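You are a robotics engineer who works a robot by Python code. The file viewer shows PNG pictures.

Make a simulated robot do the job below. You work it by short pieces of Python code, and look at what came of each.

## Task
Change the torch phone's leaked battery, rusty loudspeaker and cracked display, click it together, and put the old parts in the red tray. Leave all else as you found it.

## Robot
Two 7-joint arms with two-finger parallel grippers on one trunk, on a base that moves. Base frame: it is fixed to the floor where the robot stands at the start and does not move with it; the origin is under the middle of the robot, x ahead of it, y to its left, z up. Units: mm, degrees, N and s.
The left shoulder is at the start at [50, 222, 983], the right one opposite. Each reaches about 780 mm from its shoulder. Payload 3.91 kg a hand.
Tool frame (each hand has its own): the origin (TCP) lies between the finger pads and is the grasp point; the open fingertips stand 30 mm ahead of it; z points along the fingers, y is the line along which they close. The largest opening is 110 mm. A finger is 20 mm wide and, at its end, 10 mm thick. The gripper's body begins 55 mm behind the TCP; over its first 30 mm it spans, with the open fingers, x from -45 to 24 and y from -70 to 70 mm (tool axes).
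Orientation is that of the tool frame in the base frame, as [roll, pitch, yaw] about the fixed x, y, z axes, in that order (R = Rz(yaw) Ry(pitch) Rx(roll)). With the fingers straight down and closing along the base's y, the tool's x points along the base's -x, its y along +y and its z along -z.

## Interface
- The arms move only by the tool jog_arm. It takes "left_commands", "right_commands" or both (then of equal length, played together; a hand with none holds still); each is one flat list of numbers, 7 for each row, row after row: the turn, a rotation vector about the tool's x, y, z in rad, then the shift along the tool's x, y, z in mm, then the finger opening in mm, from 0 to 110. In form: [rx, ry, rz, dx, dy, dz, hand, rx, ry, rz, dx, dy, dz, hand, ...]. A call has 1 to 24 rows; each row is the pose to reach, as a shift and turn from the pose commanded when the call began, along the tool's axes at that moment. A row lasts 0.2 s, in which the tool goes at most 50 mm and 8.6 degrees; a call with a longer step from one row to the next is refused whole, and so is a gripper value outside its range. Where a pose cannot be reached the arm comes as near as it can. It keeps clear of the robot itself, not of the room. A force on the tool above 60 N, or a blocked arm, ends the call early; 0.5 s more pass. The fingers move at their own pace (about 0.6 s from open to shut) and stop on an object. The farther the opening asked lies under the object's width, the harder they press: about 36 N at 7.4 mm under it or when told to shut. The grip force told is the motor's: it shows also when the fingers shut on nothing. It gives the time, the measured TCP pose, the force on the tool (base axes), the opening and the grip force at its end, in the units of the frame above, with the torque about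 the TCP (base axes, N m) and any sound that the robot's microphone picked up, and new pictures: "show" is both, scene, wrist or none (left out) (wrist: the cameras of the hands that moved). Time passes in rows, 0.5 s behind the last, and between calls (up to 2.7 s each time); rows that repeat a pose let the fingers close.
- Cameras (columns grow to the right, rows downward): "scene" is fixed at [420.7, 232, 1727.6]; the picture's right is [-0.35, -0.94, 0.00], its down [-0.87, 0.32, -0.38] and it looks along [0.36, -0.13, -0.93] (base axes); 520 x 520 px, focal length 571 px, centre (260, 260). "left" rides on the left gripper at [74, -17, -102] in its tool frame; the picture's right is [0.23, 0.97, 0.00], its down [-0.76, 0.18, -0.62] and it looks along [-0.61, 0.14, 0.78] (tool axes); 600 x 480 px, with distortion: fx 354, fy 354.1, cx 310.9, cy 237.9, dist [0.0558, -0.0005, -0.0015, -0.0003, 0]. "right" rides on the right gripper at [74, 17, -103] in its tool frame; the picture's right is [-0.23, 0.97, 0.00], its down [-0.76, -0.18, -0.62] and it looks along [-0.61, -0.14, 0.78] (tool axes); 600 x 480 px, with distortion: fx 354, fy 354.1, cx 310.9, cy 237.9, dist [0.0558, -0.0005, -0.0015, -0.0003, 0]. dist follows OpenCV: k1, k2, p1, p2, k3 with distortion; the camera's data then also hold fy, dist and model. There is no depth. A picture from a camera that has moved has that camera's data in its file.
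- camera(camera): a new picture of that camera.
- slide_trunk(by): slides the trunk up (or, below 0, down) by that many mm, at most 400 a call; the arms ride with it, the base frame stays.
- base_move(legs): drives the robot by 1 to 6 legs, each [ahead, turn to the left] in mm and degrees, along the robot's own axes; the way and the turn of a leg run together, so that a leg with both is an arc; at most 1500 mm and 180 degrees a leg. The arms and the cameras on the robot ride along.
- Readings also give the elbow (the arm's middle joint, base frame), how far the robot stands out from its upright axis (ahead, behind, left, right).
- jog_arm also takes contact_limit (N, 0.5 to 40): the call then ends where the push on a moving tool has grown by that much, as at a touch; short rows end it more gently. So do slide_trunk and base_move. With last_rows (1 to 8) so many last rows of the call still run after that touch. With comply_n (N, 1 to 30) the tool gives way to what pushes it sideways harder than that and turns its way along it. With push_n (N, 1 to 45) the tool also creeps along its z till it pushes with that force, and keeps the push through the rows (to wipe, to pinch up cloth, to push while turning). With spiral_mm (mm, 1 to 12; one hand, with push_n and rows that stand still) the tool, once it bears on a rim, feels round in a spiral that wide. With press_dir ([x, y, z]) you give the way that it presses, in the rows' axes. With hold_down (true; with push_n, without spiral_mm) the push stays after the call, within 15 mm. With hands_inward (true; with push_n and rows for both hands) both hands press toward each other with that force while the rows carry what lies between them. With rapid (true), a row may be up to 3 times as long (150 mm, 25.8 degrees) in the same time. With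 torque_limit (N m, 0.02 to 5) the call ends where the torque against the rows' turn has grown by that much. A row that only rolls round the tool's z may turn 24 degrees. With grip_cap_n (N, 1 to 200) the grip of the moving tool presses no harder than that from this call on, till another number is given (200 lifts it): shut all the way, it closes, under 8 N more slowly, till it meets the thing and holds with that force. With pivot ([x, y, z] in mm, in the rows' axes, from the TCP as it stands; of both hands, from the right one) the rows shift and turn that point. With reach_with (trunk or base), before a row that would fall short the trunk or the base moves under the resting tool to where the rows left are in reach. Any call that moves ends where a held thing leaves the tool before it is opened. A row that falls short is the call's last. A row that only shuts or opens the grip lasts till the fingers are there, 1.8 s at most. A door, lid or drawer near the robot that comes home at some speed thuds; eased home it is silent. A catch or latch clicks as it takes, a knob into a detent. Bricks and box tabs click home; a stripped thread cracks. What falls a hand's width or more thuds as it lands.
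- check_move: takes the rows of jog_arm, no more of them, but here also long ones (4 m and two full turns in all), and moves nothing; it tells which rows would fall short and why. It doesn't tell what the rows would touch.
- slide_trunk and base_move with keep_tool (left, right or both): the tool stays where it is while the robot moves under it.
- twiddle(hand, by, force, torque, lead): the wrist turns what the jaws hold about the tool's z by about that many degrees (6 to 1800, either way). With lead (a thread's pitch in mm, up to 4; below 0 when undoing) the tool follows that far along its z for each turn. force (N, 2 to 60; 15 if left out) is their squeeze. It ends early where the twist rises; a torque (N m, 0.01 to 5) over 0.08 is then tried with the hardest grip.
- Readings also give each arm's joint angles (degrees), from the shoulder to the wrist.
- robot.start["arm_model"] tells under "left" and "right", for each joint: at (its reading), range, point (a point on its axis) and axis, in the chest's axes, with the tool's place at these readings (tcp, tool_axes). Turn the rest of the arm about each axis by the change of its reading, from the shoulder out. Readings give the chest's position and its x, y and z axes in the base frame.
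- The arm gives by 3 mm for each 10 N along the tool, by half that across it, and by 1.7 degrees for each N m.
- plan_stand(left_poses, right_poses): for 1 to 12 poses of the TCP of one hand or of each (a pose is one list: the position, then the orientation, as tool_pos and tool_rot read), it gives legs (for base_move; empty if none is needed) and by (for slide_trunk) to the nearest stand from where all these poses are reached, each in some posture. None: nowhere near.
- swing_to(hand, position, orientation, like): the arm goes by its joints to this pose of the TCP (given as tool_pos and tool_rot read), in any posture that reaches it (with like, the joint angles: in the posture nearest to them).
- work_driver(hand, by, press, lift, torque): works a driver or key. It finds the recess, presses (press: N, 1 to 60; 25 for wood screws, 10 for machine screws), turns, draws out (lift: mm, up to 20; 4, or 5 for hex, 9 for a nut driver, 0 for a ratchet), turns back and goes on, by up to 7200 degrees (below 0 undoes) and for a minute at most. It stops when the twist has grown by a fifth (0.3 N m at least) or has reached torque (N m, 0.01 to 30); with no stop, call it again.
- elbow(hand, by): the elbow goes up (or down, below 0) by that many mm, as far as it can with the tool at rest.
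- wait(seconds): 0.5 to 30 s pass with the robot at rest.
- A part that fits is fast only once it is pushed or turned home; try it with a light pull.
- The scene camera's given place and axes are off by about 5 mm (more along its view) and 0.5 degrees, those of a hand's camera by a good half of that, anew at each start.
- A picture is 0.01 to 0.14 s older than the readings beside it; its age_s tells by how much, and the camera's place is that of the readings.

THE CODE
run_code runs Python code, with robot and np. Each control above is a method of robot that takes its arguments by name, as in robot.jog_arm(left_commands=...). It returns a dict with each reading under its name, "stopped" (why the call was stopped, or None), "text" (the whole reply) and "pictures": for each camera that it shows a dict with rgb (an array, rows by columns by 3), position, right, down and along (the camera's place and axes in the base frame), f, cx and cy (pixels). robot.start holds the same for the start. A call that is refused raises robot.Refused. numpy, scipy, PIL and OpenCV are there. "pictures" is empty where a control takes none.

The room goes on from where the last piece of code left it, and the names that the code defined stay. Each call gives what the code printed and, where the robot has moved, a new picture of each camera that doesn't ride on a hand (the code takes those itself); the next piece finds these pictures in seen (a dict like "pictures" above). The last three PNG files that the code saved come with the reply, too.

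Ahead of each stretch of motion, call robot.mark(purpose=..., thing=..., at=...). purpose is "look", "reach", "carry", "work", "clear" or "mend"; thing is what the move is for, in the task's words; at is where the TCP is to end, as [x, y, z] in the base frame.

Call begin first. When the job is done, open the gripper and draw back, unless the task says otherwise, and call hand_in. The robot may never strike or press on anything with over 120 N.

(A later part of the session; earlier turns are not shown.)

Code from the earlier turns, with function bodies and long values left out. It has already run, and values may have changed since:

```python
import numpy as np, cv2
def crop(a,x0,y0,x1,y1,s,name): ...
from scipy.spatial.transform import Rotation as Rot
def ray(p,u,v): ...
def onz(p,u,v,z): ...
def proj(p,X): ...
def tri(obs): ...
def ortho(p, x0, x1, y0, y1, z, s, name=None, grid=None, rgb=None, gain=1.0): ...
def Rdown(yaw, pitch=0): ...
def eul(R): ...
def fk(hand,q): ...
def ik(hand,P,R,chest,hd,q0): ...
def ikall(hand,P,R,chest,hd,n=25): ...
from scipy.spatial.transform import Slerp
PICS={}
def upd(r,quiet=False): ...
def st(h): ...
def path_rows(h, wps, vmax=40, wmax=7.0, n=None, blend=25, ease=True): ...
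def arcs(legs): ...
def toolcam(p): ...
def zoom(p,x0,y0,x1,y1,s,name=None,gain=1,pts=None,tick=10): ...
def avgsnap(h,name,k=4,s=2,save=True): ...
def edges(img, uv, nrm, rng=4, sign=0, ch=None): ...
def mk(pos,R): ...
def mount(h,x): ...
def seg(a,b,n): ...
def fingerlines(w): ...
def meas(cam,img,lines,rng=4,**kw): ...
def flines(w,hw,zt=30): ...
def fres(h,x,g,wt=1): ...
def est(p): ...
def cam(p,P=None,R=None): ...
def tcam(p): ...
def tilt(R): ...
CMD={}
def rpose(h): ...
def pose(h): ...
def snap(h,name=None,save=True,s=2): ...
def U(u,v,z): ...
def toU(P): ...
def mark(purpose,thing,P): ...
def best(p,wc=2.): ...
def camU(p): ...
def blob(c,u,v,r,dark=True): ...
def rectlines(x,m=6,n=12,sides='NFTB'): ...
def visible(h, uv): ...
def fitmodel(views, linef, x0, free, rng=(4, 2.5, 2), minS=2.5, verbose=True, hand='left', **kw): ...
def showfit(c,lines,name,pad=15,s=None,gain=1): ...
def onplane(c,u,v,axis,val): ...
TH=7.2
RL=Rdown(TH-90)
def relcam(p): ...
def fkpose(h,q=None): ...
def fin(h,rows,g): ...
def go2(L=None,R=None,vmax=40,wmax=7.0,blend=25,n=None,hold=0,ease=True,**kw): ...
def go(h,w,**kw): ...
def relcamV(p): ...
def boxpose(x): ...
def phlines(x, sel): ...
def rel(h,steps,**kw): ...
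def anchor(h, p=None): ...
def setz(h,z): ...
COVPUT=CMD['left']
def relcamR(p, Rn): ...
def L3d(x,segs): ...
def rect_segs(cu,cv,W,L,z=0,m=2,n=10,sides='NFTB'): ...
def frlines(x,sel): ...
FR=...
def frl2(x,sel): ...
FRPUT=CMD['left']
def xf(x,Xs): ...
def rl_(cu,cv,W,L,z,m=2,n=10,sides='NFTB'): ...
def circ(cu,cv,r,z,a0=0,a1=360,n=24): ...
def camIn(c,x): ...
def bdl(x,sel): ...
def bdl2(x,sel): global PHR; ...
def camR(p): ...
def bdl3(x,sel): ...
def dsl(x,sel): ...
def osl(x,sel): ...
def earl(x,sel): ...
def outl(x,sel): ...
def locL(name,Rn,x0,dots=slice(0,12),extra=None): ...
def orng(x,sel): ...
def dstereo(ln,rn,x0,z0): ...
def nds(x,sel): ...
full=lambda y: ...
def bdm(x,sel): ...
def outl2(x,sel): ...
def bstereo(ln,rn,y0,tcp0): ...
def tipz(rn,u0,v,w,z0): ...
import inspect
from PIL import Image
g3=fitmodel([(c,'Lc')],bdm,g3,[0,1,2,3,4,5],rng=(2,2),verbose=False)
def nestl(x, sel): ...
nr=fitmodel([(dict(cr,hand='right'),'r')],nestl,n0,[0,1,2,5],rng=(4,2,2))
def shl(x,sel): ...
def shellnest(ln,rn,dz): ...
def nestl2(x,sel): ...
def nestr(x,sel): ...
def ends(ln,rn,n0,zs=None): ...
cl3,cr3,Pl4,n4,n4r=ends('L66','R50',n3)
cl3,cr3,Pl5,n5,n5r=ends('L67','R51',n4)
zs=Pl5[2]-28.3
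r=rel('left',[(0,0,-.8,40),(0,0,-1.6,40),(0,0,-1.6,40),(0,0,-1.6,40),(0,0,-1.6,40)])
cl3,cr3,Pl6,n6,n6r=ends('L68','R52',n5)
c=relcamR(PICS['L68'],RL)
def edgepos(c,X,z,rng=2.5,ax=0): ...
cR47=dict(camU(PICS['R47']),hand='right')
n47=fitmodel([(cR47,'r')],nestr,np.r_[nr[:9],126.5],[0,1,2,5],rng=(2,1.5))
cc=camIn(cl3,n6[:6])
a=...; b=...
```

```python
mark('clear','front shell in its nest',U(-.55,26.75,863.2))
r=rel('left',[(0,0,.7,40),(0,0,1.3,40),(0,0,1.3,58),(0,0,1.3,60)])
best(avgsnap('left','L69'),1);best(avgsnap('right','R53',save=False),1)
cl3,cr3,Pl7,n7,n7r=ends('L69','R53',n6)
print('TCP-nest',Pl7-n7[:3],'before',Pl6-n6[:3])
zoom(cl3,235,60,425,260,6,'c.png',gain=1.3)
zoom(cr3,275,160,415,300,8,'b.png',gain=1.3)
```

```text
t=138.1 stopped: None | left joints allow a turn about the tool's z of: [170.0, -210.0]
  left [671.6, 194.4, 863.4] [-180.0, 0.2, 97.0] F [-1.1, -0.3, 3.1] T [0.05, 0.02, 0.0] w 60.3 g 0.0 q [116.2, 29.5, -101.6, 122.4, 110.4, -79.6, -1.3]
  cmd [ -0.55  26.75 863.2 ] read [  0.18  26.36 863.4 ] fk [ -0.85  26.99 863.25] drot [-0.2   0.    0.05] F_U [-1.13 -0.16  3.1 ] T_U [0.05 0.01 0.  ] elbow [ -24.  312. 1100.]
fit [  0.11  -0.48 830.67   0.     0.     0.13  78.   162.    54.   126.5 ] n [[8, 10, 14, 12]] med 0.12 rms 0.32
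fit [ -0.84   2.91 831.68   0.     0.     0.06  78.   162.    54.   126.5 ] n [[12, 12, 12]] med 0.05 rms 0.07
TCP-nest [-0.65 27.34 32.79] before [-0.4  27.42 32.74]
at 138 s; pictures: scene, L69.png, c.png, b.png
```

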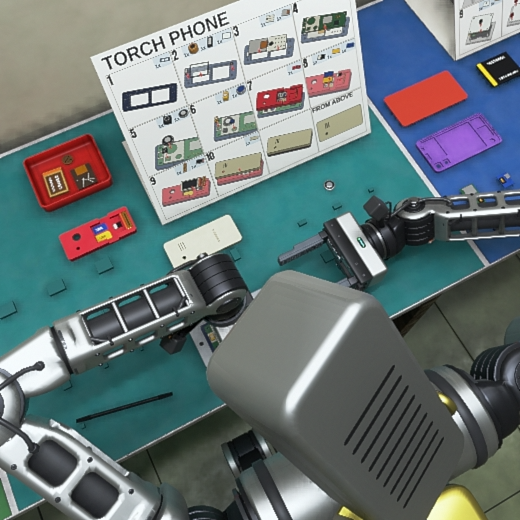

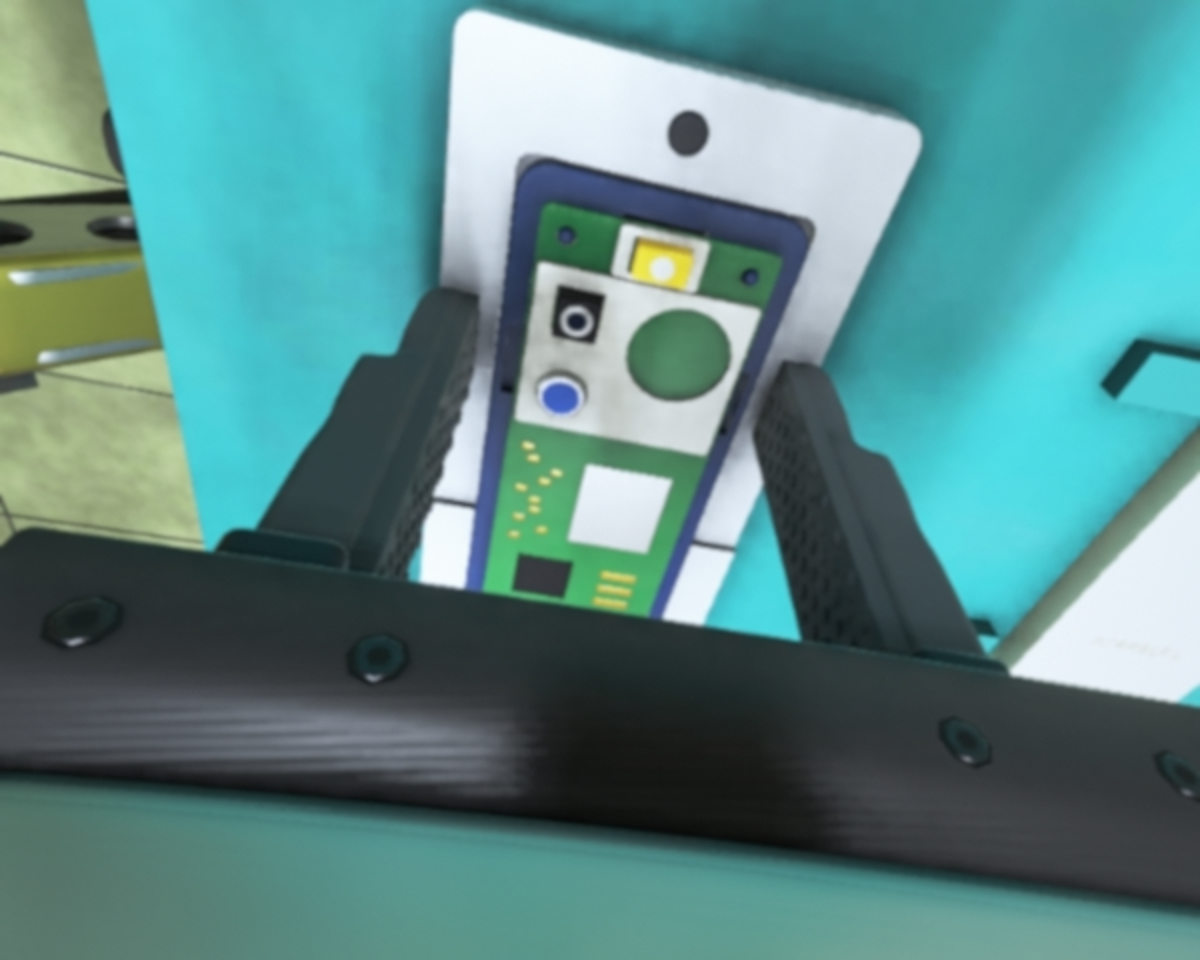

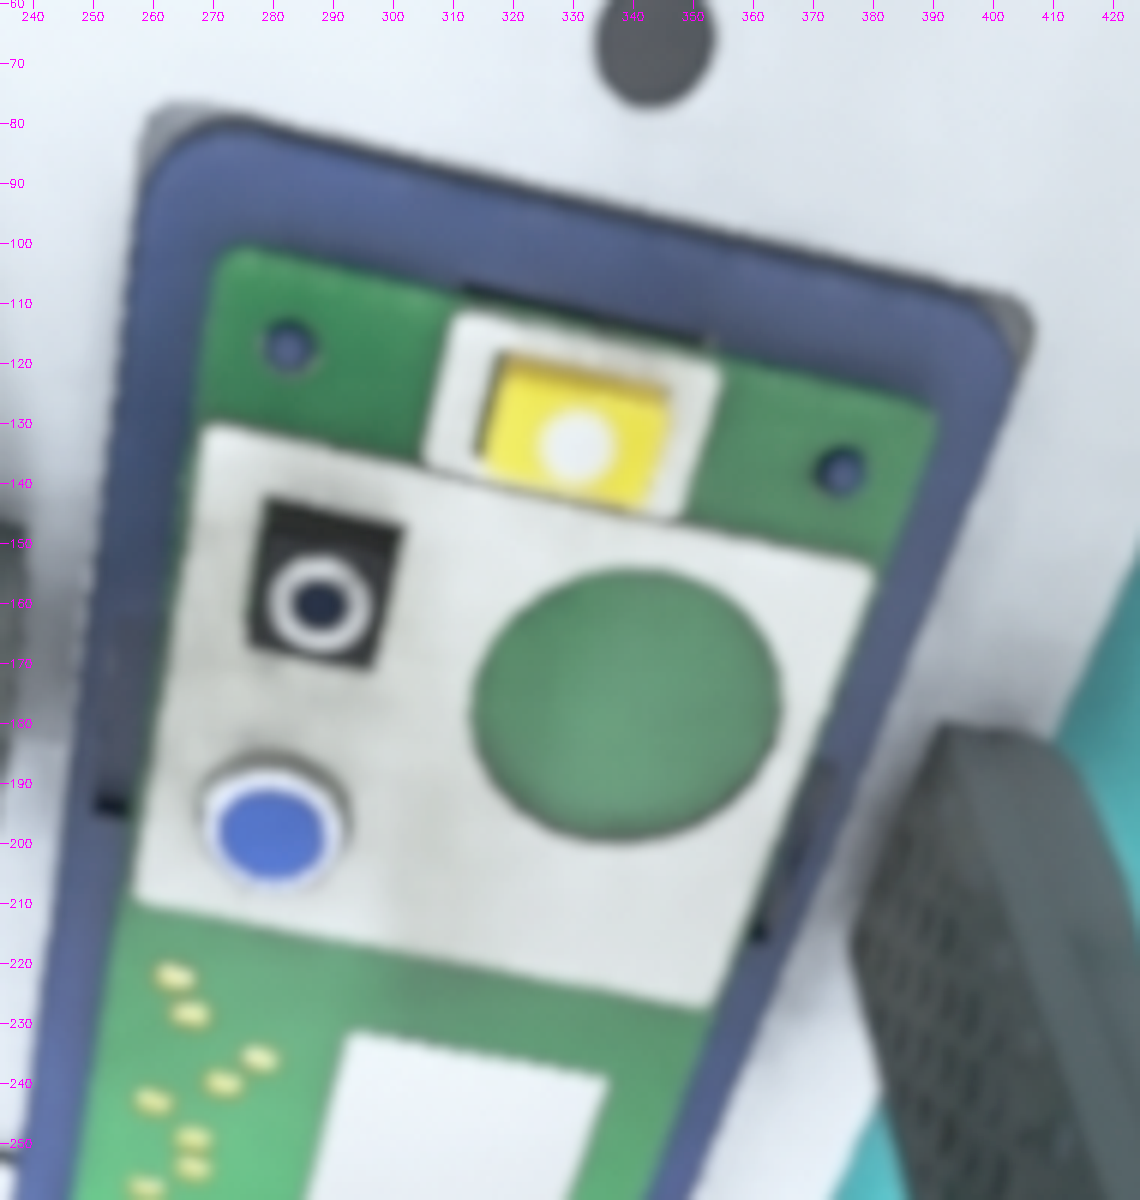

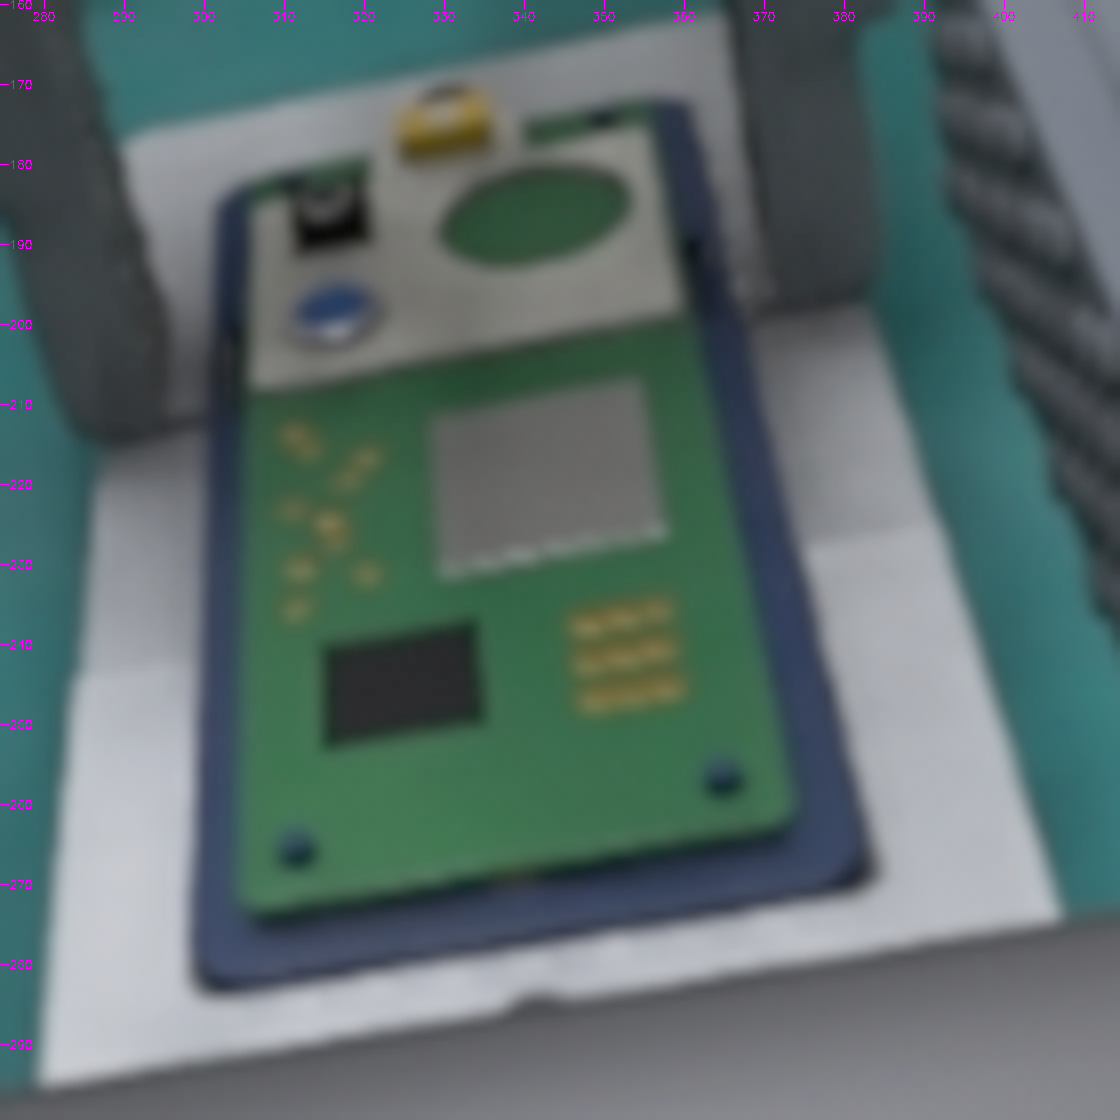

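```python
gL=fitmodel([(cl3,'Lc')],bdm,np.r_[Pl7+[.1,-26.03,-28.5],.9,.2,-.2],[0,1,2],rng=(4,2),verbose=False);gL=fitmodel([(cl3,'Lc')],bdm,gL,[0,1,2,3,4,5],rng=(2,2))
gR=fitmodel([(cr3,'R')],bdm,[-.8,0,835,0,0,0],[0,1,2],rng=(5,3,2),verbose=False);gR=fitmodel([(cr3,'R')],bdm,gR,[0,1,2,3,4,5],rng=(2,2))
print('board-nest',gL-n7[:6],gR-n7r[:6])
sc=seen['scene'];zoom(sc,290,160,400,240,9,'a.png')
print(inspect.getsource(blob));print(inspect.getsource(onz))
print(toU(onz(sc,328.6,184.5,824)))
zoom(PICS['R2'],0,0,600,480,2,'b.png')
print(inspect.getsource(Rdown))
print(toU(FRPUT),toU(COVPUT))
```

```text
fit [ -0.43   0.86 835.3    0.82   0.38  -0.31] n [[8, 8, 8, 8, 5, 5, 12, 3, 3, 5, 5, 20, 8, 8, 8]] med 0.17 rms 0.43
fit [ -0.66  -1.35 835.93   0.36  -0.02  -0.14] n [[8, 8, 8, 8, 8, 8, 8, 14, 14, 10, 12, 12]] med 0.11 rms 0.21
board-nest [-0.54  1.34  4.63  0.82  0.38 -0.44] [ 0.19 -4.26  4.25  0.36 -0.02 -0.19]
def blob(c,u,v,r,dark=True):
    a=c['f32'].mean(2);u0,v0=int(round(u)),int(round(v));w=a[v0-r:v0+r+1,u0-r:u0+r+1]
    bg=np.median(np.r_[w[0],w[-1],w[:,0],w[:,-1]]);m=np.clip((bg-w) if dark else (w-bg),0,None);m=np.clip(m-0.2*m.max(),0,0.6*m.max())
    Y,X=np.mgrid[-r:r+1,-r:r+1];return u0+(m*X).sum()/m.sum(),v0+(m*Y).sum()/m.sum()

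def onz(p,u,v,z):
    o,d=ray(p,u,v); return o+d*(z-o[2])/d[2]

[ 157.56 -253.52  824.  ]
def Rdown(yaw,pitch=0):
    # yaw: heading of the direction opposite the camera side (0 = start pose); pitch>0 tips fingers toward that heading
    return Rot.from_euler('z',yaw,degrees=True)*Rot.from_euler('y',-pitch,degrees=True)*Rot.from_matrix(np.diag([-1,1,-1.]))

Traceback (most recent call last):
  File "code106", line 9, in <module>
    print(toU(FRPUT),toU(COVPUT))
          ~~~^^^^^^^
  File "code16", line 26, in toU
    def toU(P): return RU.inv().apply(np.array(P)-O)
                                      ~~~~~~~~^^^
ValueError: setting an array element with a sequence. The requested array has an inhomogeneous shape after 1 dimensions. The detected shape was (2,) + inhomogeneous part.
at 138 s; pictures: a.png, b.png
```

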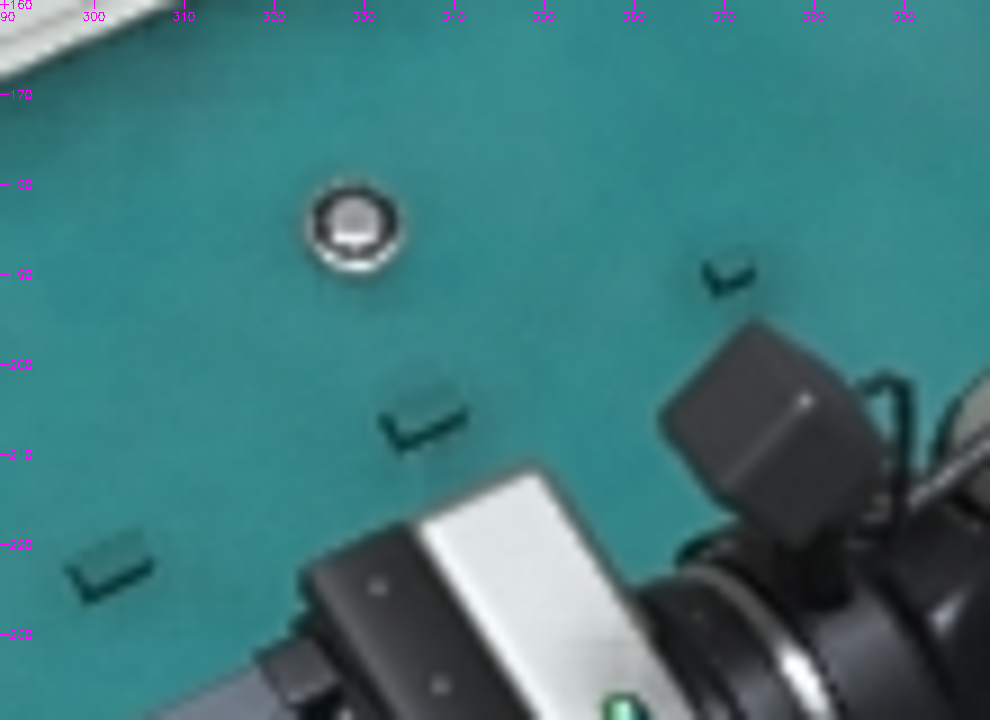

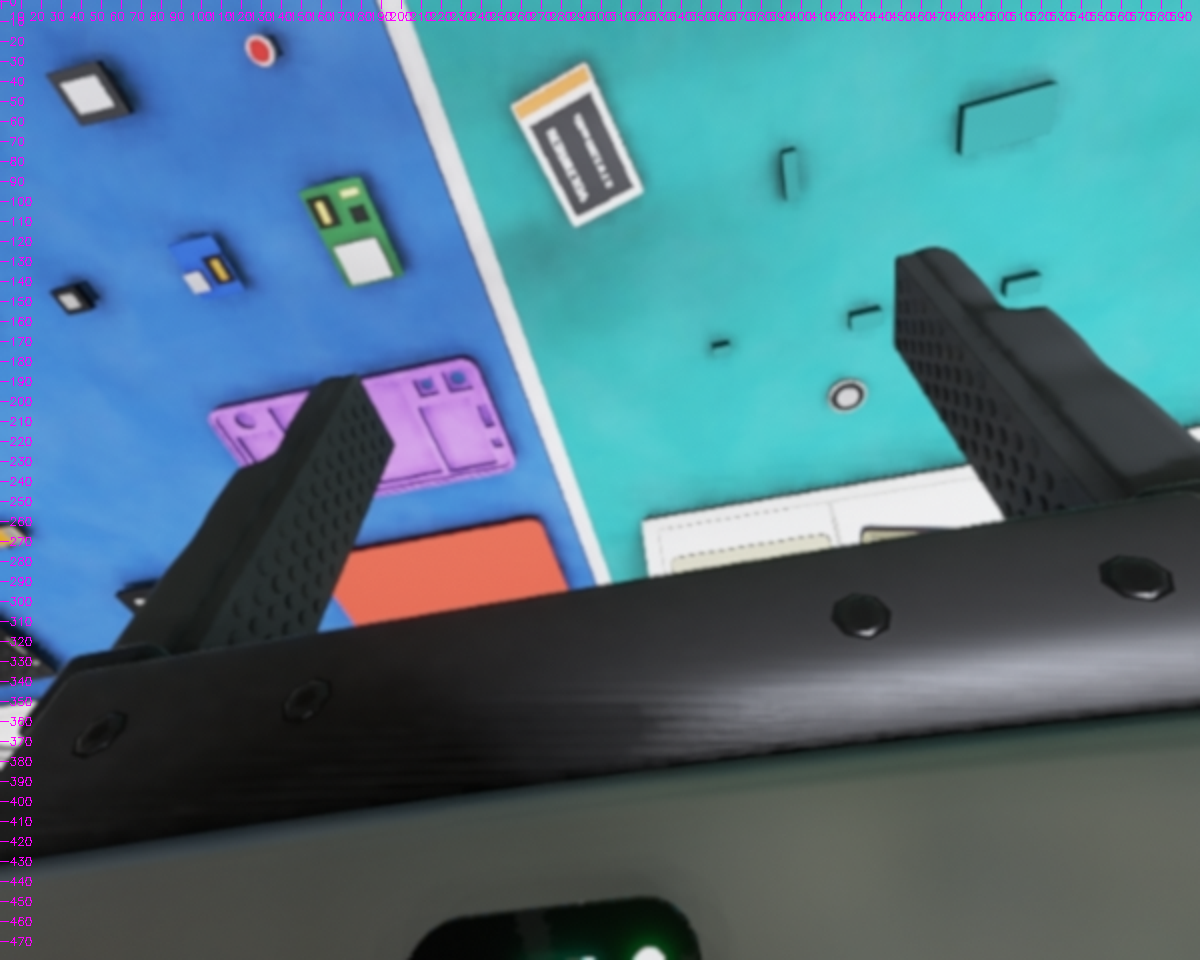

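```python
RSP=Rdown(TH-20)
Rm=Slerp([0,1],Rot.concatenate([CMD['right'][1],RSP]))(0.55)
P=toU(CMD['left'][0]);print(toU(FRPUT[0]),toU(COVPUT[0]))
mark('reach','new loudspeaker (right hand); red frame (left hand)',U(164.5,-259,874))
Lw=[(U(P[0],P[1],897),RL,60),(U(150,115,915),RL,60),(U(258,150,900),RL,60),(U(258,150,880),RL,60)]
Rw=[(U(85,-200,930),Rm,45),(U(164.5,-259,903),RSP,28),(U(164.5,-259,874),RSP,28)]
r=go2(L=Lw,R=Rw,vmax=36)
best(avgsnap('left','L70'),1);best(avgsnap('right','R54'),1)
```

```text
[258.  150.  858.2] [160.   -5.  854.5]
t=142.4 stopped: None | left joints allow a turn about the tool's z of: [110.0, -240.0] ; right joints allow a turn about the tool's z of: [300.0, -50.0]
  left [914.9, 351.2, 880.0] [-180.0, 0.2, 97.0] F [-0.8, 0.5, 0.4] T [-0.01, 0.0, 0.02] w 60.3 g 0.1 q [105.9, 23.7, -104.1, 56.2, 106.4, -91.8, -59.0]
  cmd [258. 150. 880.] read [261.21 151.43 880.  ] fk [259.83 150.6  880.31] drot [-0.2  0.  -0.2] F_U [-0.73  0.6   0.4 ] T_U [-0.01  0.    0.02] elbow [   3.  287. 1053.]
  right [871.1, -67.7, 874.7] [180.0, -0.1, 167.5] F [-0.3, -0.1, 0.6] T [-0.01, 0.01, 0.01] w 28.9 g 0.2 q [123.5, 38.3, -123.8, 89.9, -63.9, 79.6, -119.1]
  cmd [ 164.5 -259.   874. ] read [ 165.26 -258.68  874.7 ] fk [ 165.38 -259.07  875.43] drot [0.03 0.09 0.3 ] F_U [-0.31 -0.06  0.6 ] T_U [-0.01  0.01  0.01] elbow [ -62. -434. 1107.]
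at 142 s; pictures: scene, L70.png, R54.png
```

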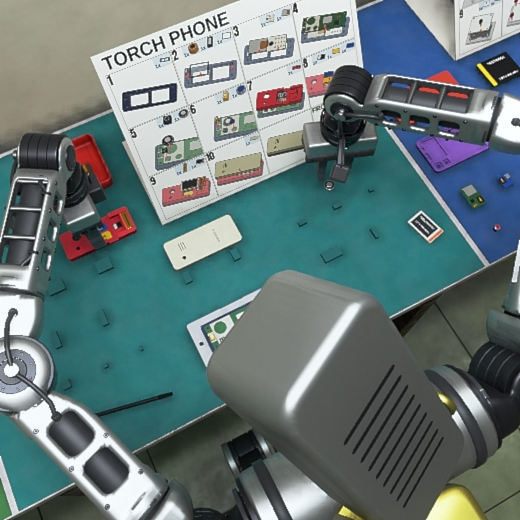

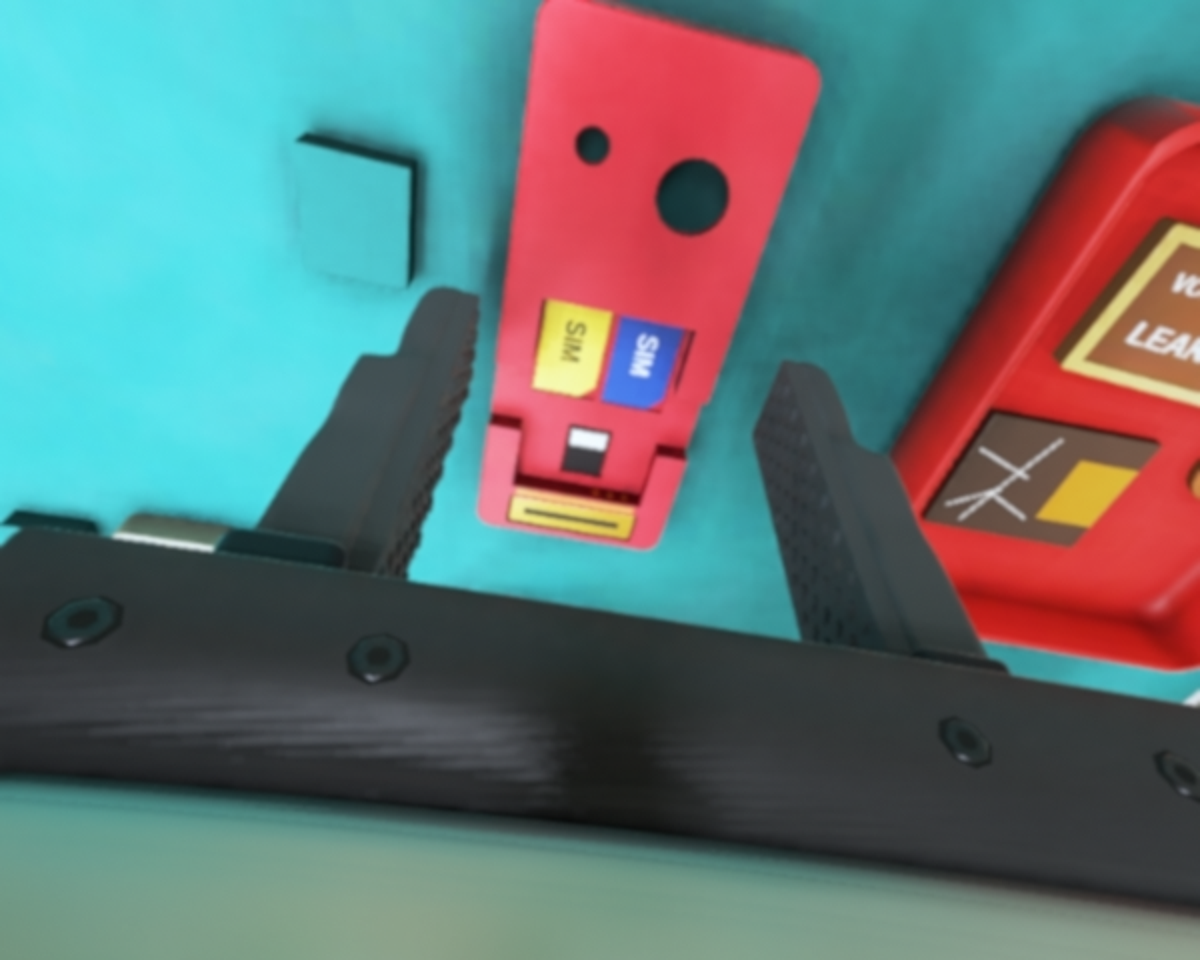

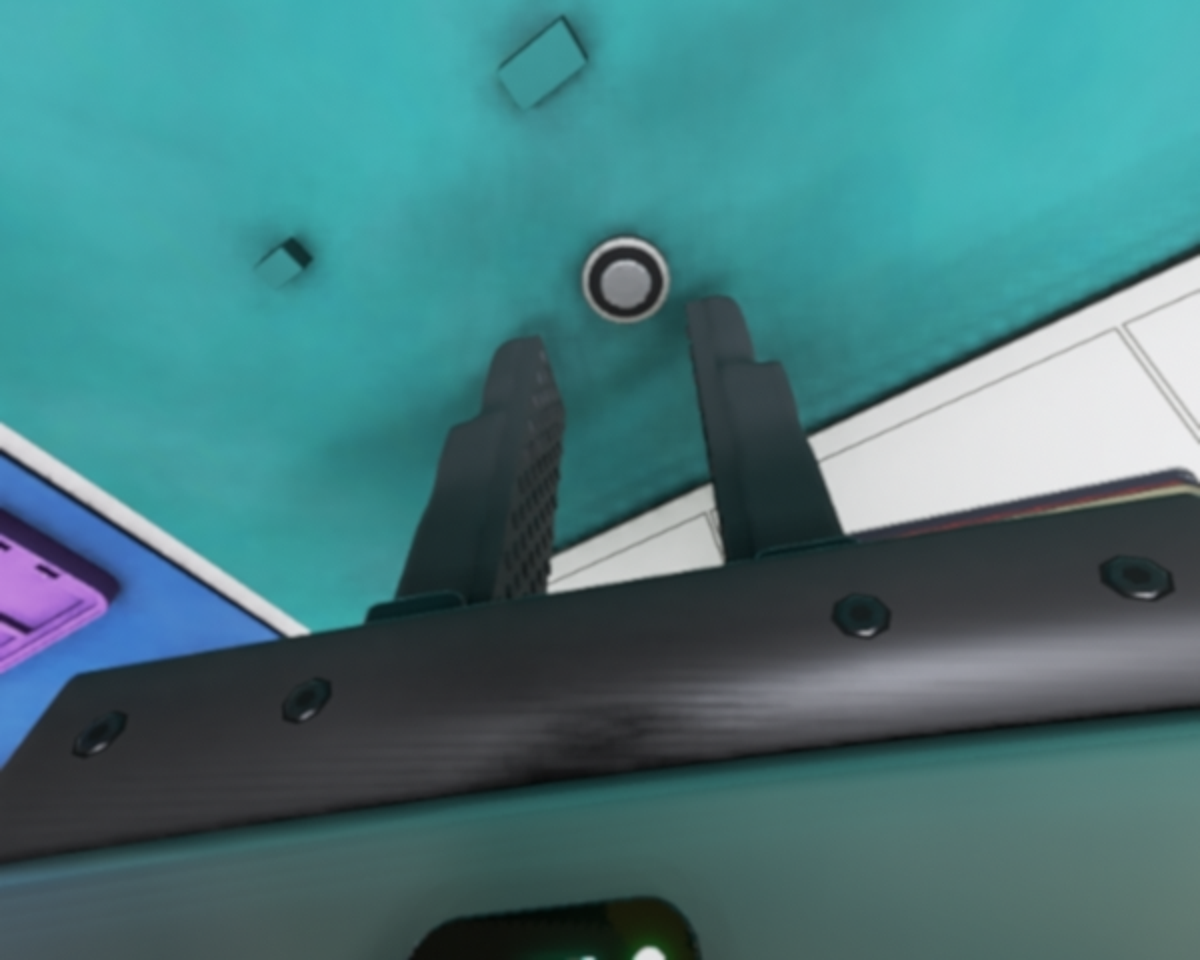

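```python
print([k for k in PICS])
c=relcamR(PICS['R54'],RSP);cU=dict(camU(PICS['R54']),hand='right')
def spk(x,sel):
    o=[circ(x[0],x[1],x[3],x[2],0,345,24)] if 'o' in sel else []
    if 'i' in sel: o+=[circ(x[0],x[1],x[4],x[2],0,345,24)]
    return o
p0=onz(cU,313,140,824.3);print(p0)
xs=fitmodel([(cU,'o')],spk,[p0[0],p0[1],824.3,9.7,8.3],[0,1,3],rng=(2,1.5))
zoom(PICS['R54'],280,110,345,170,16,'a.png',pts=proj(cU,spk(xs,'o')[0]))
ims=[]
for k in ['L25','L26','R20','R21','R22','R23']:
    if k in PICS: ims.append(zoom(PICS[k],200,40,420,260,2))
Image.fromarray(np.vstack([np.hstack(ims[:3]),np.hstack((ims[3:]+ims)[:3])])).save('b.png')
print(toU(PICS['R54']['Pb']))
```

```text
['L0', 'R0', 'L1', 'R1', 'L2', 'R2', 'L3', 'L4', 'L5', 'L6', 'R3', 'L7', 'R4', 'L8', 'R5', 'R6', 'L9', 'L10', 'R7', 'L11', 'L12', 'R8', 'L13', 'R9', 'L14', 'L15', 'R10', 'L16', 'R11', 'L17', 'L18', 'L19', 'R12', 'L20', 'R13', 'L21', 'R14', 'L22', 'R15', 'L23', 'L24', 'L25', 'R16', 'L26', 'R17', 'L27', 'R18', 'L28', 'R19', 'L29', 'R20', 'L30', 'R21', 'L31', 'L32', 'R22', 'L33', 'R23', 'L34', 'R24', 'L35', 'R25', 'L36', 'L37', 'L38', 'R26', 'L39', 'R27', 'L40', 'R28', 'L41', 'R29', 'L42', 'R30', 'L43', 'L44', 'R31', 'L45', 'L46', 'L47', 'R32', 'L48', 'R33', 'L49', 'R34', 'L50', 'R35', 'L51', 'R36', 'L52', 'R37', 'L53', 'L54', 'R38', 'L55', 'R39', 'L56', 'R40', 'L57', 'R41', 'L58', 'R42', 'L59', 'R43', 'L60', 'R44', 'L61', 'R45', 'L62', 'R46', 'L63', 'R47', 'L64', 'R48', 'L65', 'R49', 'L66', 'R50', 'L67', 'R51', 'L68', 'R52', 'L69', 'R53', 'L70', 'R54']
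[ 158.7  -253.09  824.3 ]
fit [ 158.86 -253.48  824.3     9.79    8.3 ] n [[22]] med 0.1 rms 0.14
[ 165.19 -258.72  874.81]
at 142 s; pictures: a.png, b.png
```

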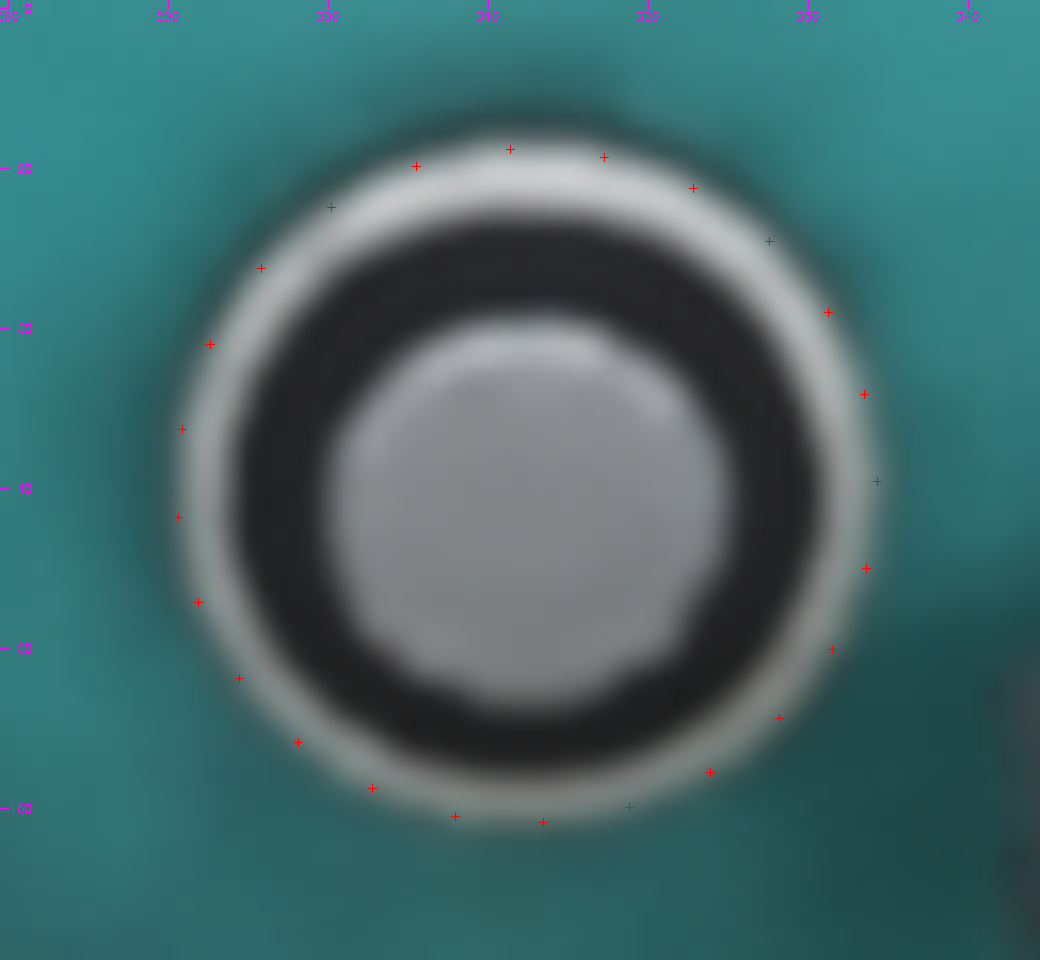

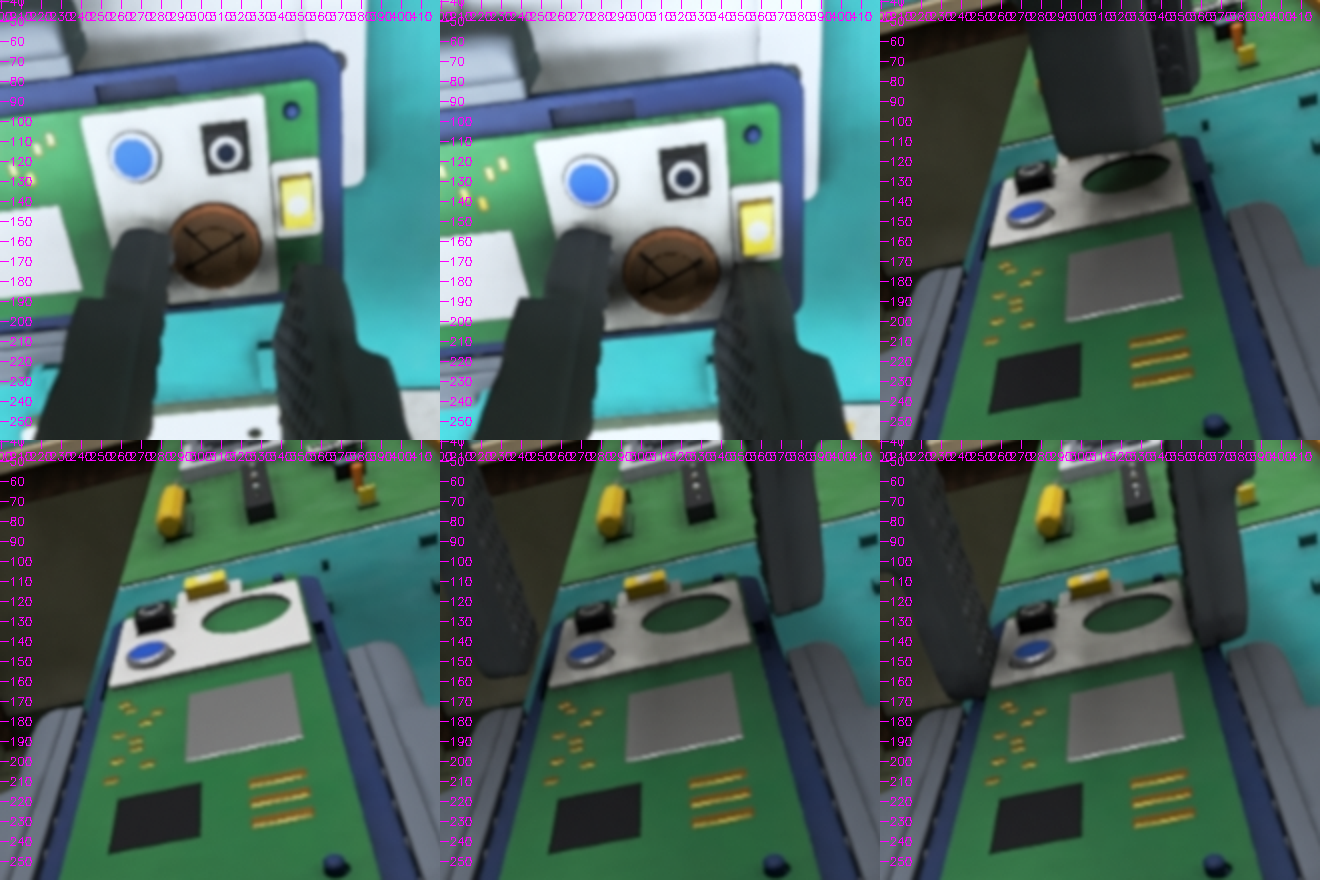

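```python
print(FR)
ims=[zoom(PICS[k],180,0,440,330,2.2) for k in['L20','L21','L23','L24']]
Image.fromarray(np.vstack([np.hstack(ims[:2]),np.hstack(ims[2:])])).save('a.png')
for k in['L20','L21','L23','L24']: print(k,toU(PICS[k]['Pb']),PICS[k]['t'])
```

```text
[ -0.01  17.65  19.98   0.01  -0.22   0.07  50.2  120.89 -15.96  27.39  38.74 -27.09  -9.88]
L20 [  0.41   4.96 959.26] 52.5
L21 [  0.43   4.67 972.11] 54.8
L23 [258.  150.7 858.1] 59.6
L24 [258.   150.51 858.14] 60.1
at 142 s; pictures: a.png
```

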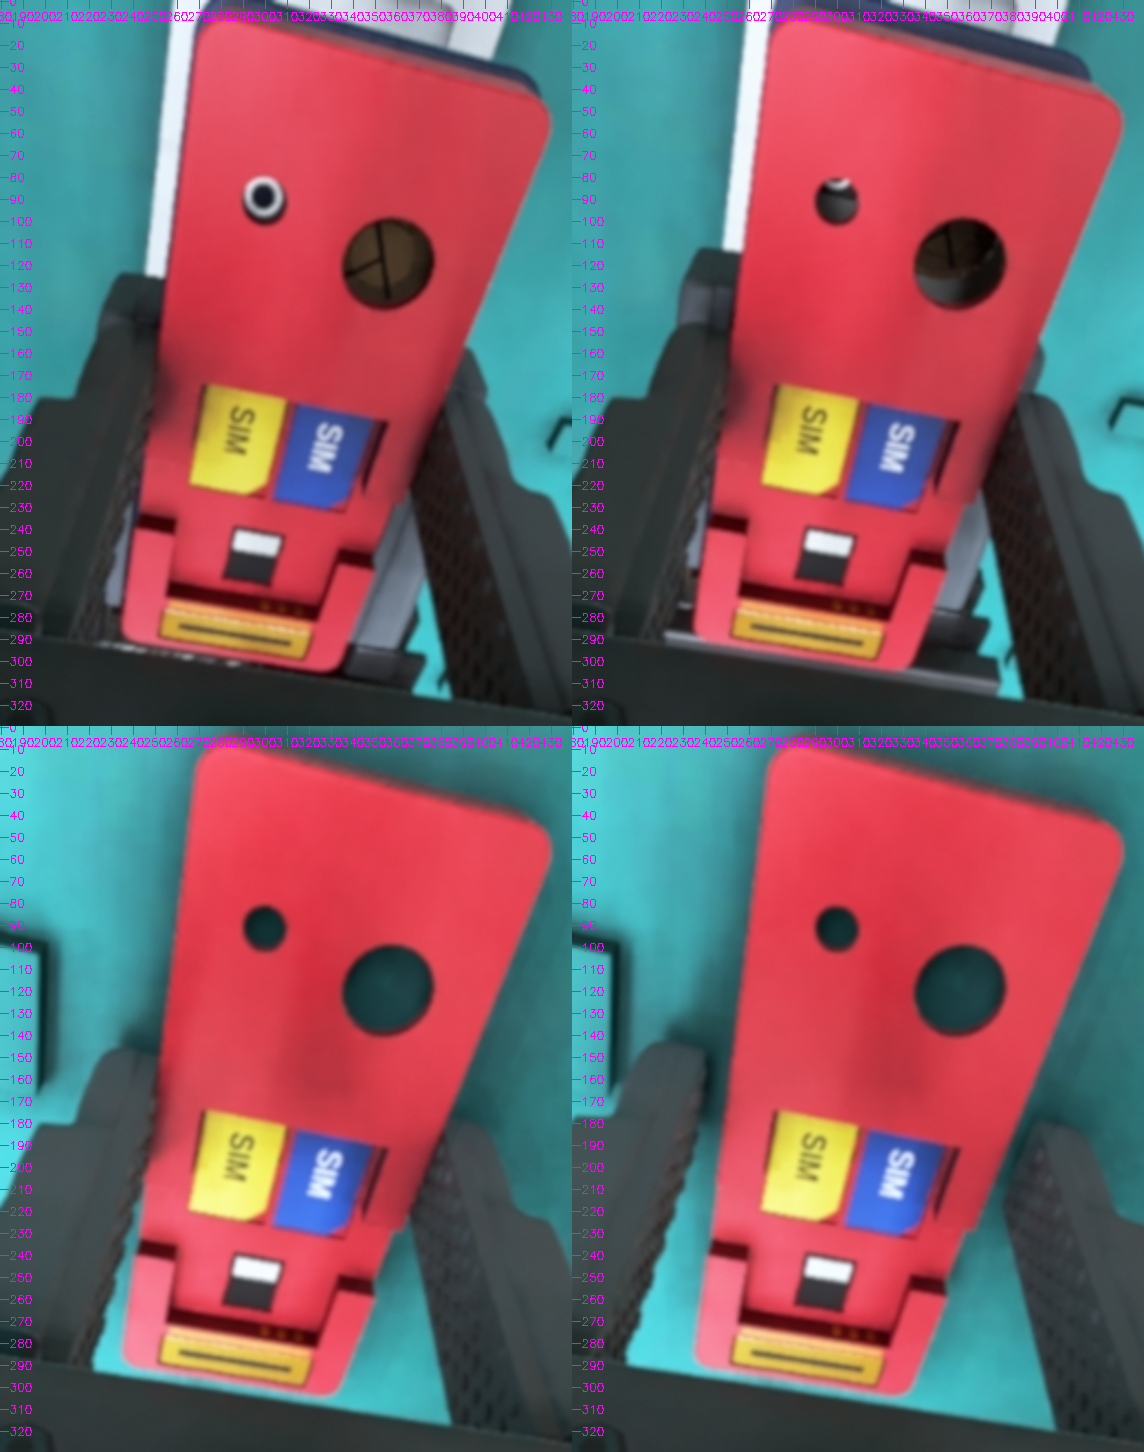

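```python
def frm(x,sel):
    W,L=x[6:8];h=x[8:14]
    o=[seg([-W/2,16,0],[-W/2,L/2-6,0],12),seg([W/2,16,0],[W/2,L/2-6,0],12),seg([-W/2,-L/2+6,0],[-W/2,-33,0],6),seg([W/2,-L/2+6,0],[W/2,-33,0],6),seg([-W/2+6,-L/2,0],[W/2-6,-L/2,0],10)]
    if 'T' in sel: o+=[seg([-W/2+6,L/2,0],[W/2-6,L/2,0],10)]
    o+=[circ(h[0],h[1],h[2],0,0,330,12),circ(h[3],h[4],h[5],0,0,340,18)]
    return xf(x[:6],o)
c24=relcamR(PICS['L24'],RL)
for p in[(300,91),(356,120)]: print(onz(c24,*p,-23.3)-[0,-2,0])
f0=np.r_[0,-2,-23.3,0,0,0,50.2,120.89,-12,39,3.3,8,34.8,7.5]
a=onz(c24,300,91,-23.3)-[0,-2,0];b=onz(c24,356,120,-23.3)-[0,-2,0];f0[8:10]=a[:2];f0[11:13]=b[:2]
f24=fitmodel([(c24,'T')],frm,f0,[0,1,2,5,8,9,10,11,12,13],rng=(4,2.5,2));f24=fitmodel([(c24,'T')],frm,f24,[0,1,2,3,4,5,8,9,10,11,12,13],rng=(2,))
c70=relcamR(PICS['L70'],RL);f1=f24.copy();f1[2]-=22;f1[0]-=2
f70=fitmodel([(c70,'T')],frm,f1,[0,1,2,5],rng=(8,4,2));f70=fitmodel([(c70,'T')],frm,f70,[0,1,2,3,4,5],rng=(2,))
showfit(c24,frm(f24,'T'),'a.png');showfit(c70,frm(f70,'T'),'b.png')
```

```text
[-12.52  38.45 -23.3 ]
[  8.    33.53 -23.3 ]
fit [ -0.12   5.24 -24.1    0.     0.     0.14  50.2  120.89 -12.24  30.68   3.17   8.41  25.78   7.1 ] n [[10, 10, 6, 5, 6, 0, 12, 18]] med 0.05 rms 0.21
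fit [ -0.13   5.44 -24.08  -0.15  -0.05   0.12  50.2  120.89 -12.24  30.46   3.17   8.41  25.57   7.09] n [[10, 10, 6, 5, 6, 0, 12, 18]] med 0.05 rms 0.22
fit [ -2.24   5.76 -44.76  -0.15  -0.05   0.23  50.2  120.89 -12.24  30.46   3.17   8.41  25.57   7.09] n [[10, 10, 6, 5, 6, 0, 12, 18]] med 0.09 rms 0.22
fit [ -2.25   5.78 -44.7    0.02  -0.19   0.24  50.2  120.89 -12.24  30.46   3.17   8.41  25.57   7.09] n [[10, 10, 6, 5, 6, 0, 12, 18]] med 0.07 rms 0.2
at 142 s; pictures: a.png, b.png
```

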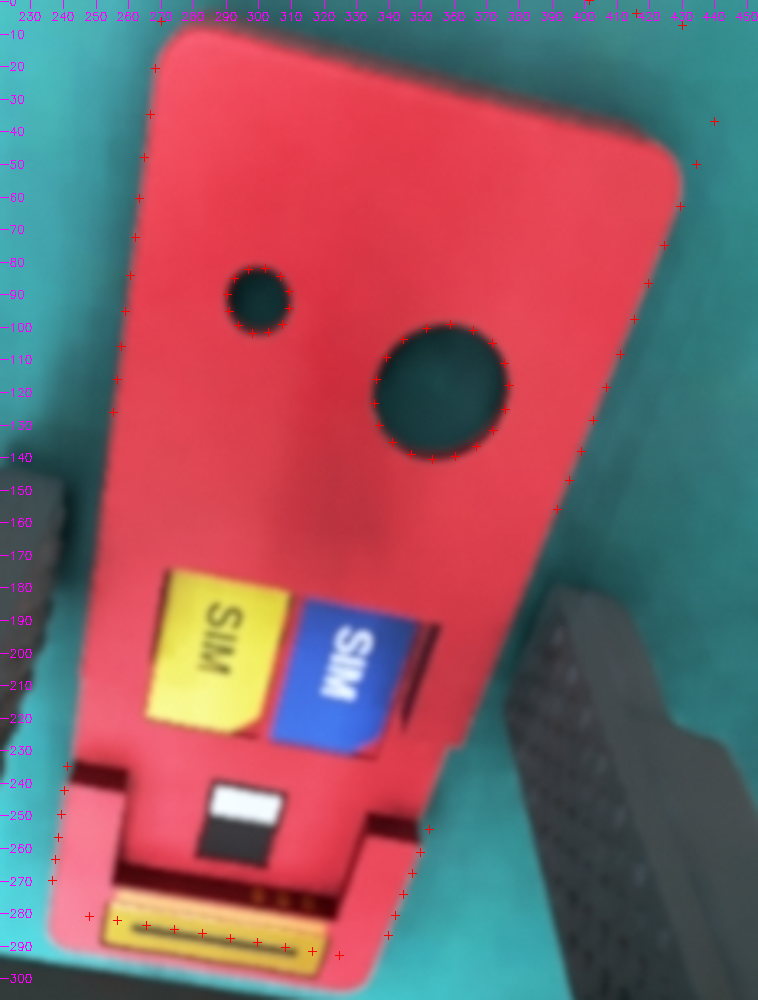

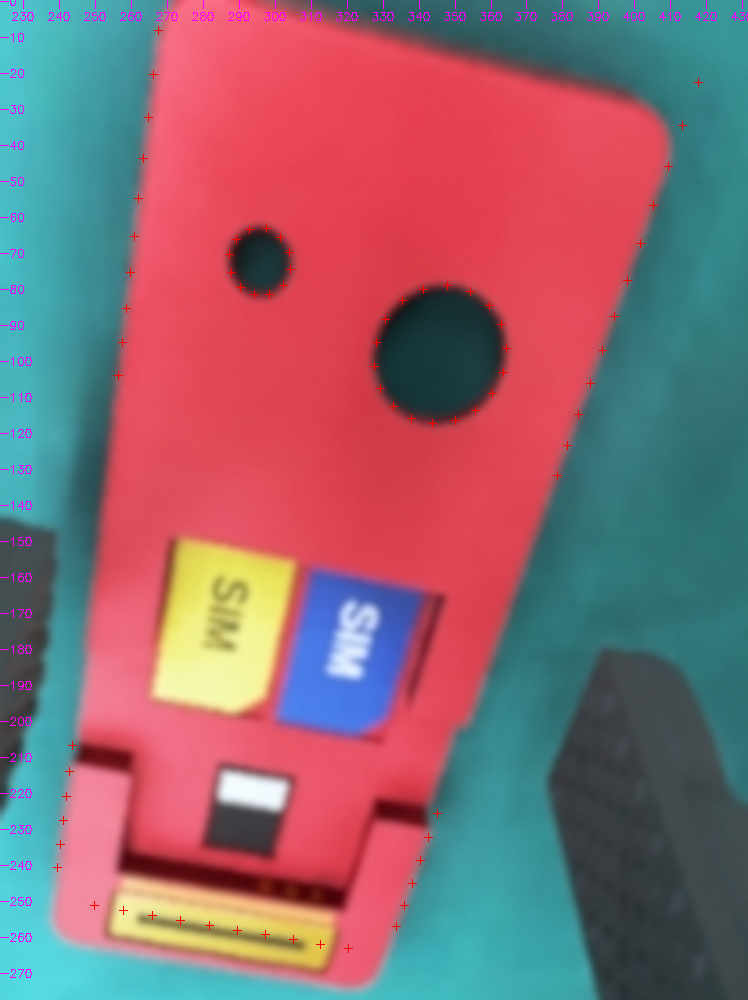

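```python
f0=f24.copy();f0[1]-=9.2;f0[9]+=9.2;f0[12]+=9.2
f24=fitmodel([(c24,'T')],frm,f0,[0,1,2,5,7,8,9,10,11,12,13],rng=(3,2));f24=fitmodel([(c24,'T')],frm,f24,[0,1,2,3,4,5,7,8,9,10,11,12,13],rng=(2,))
f1=f24.copy();f1[2]-=20.6;f1[0]-=2.1;f1[1]+=.3
f70=fitmodel([(c70,'T')],frm,f1,[0,1,2,5],rng=(3,2));f70=fitmodel([(c70,'T')],frm,f70,[0,1,2,3,4,5],rng=(2,))
showfit(c24,frm(f24,'T'),'a.png');showfit(c70,frm(f70,'T'),'b.png')
c20=relcamR(PICS['L20'],RL);f20=fitmodel([(c20,'T')],frm,f24,[0,1,2,3,4,5],rng=(2,2))
```

```text
fit [ -0.1   -3.02 -24.05  -0.15  -0.05   0.13  50.2  120.17 -12.24  38.92   3.17   8.41  34.03   7.09] n [[12, 12, 6, 6, 2, 10, 12, 18]] med 0.06 rms 0.11
fit [ -0.07  -3.11 -23.94  -0.06   0.43   0.14  50.2  120.4  -12.27  39.09   3.16   8.37  34.15   7.1 ] n [[12, 12, 6, 6, 10, 10, 12, 18]] med 0.07 rms 0.12
fit [ -2.18  -2.76 -44.51  -0.06   0.43   0.24  50.2  120.4  -12.27  39.09   3.16   8.37  34.15   7.1 ] n [[12, 12, 6, 6, 10, 8, 12, 18]] med 0.07 rms 0.14
fit [ -2.19  -2.75 -44.48   0.     0.33   0.24  50.2  120.4  -12.27  39.09   3.16   8.37  34.15   7.1 ] n [[12, 12, 6, 6, 10, 8, 12, 18]] med 0.07 rms 0.13
fit [ -0.19  -2.92 -23.65   0.18   0.59   0.41  50.2  120.4  -12.27  39.09   3.16   8.37  34.15   7.1 ] n [[12, 12, 6, 6, 10, 9, 7, 18]] med 0.21 rms 0.4
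at 142 s; pictures: a.png, b.png
```

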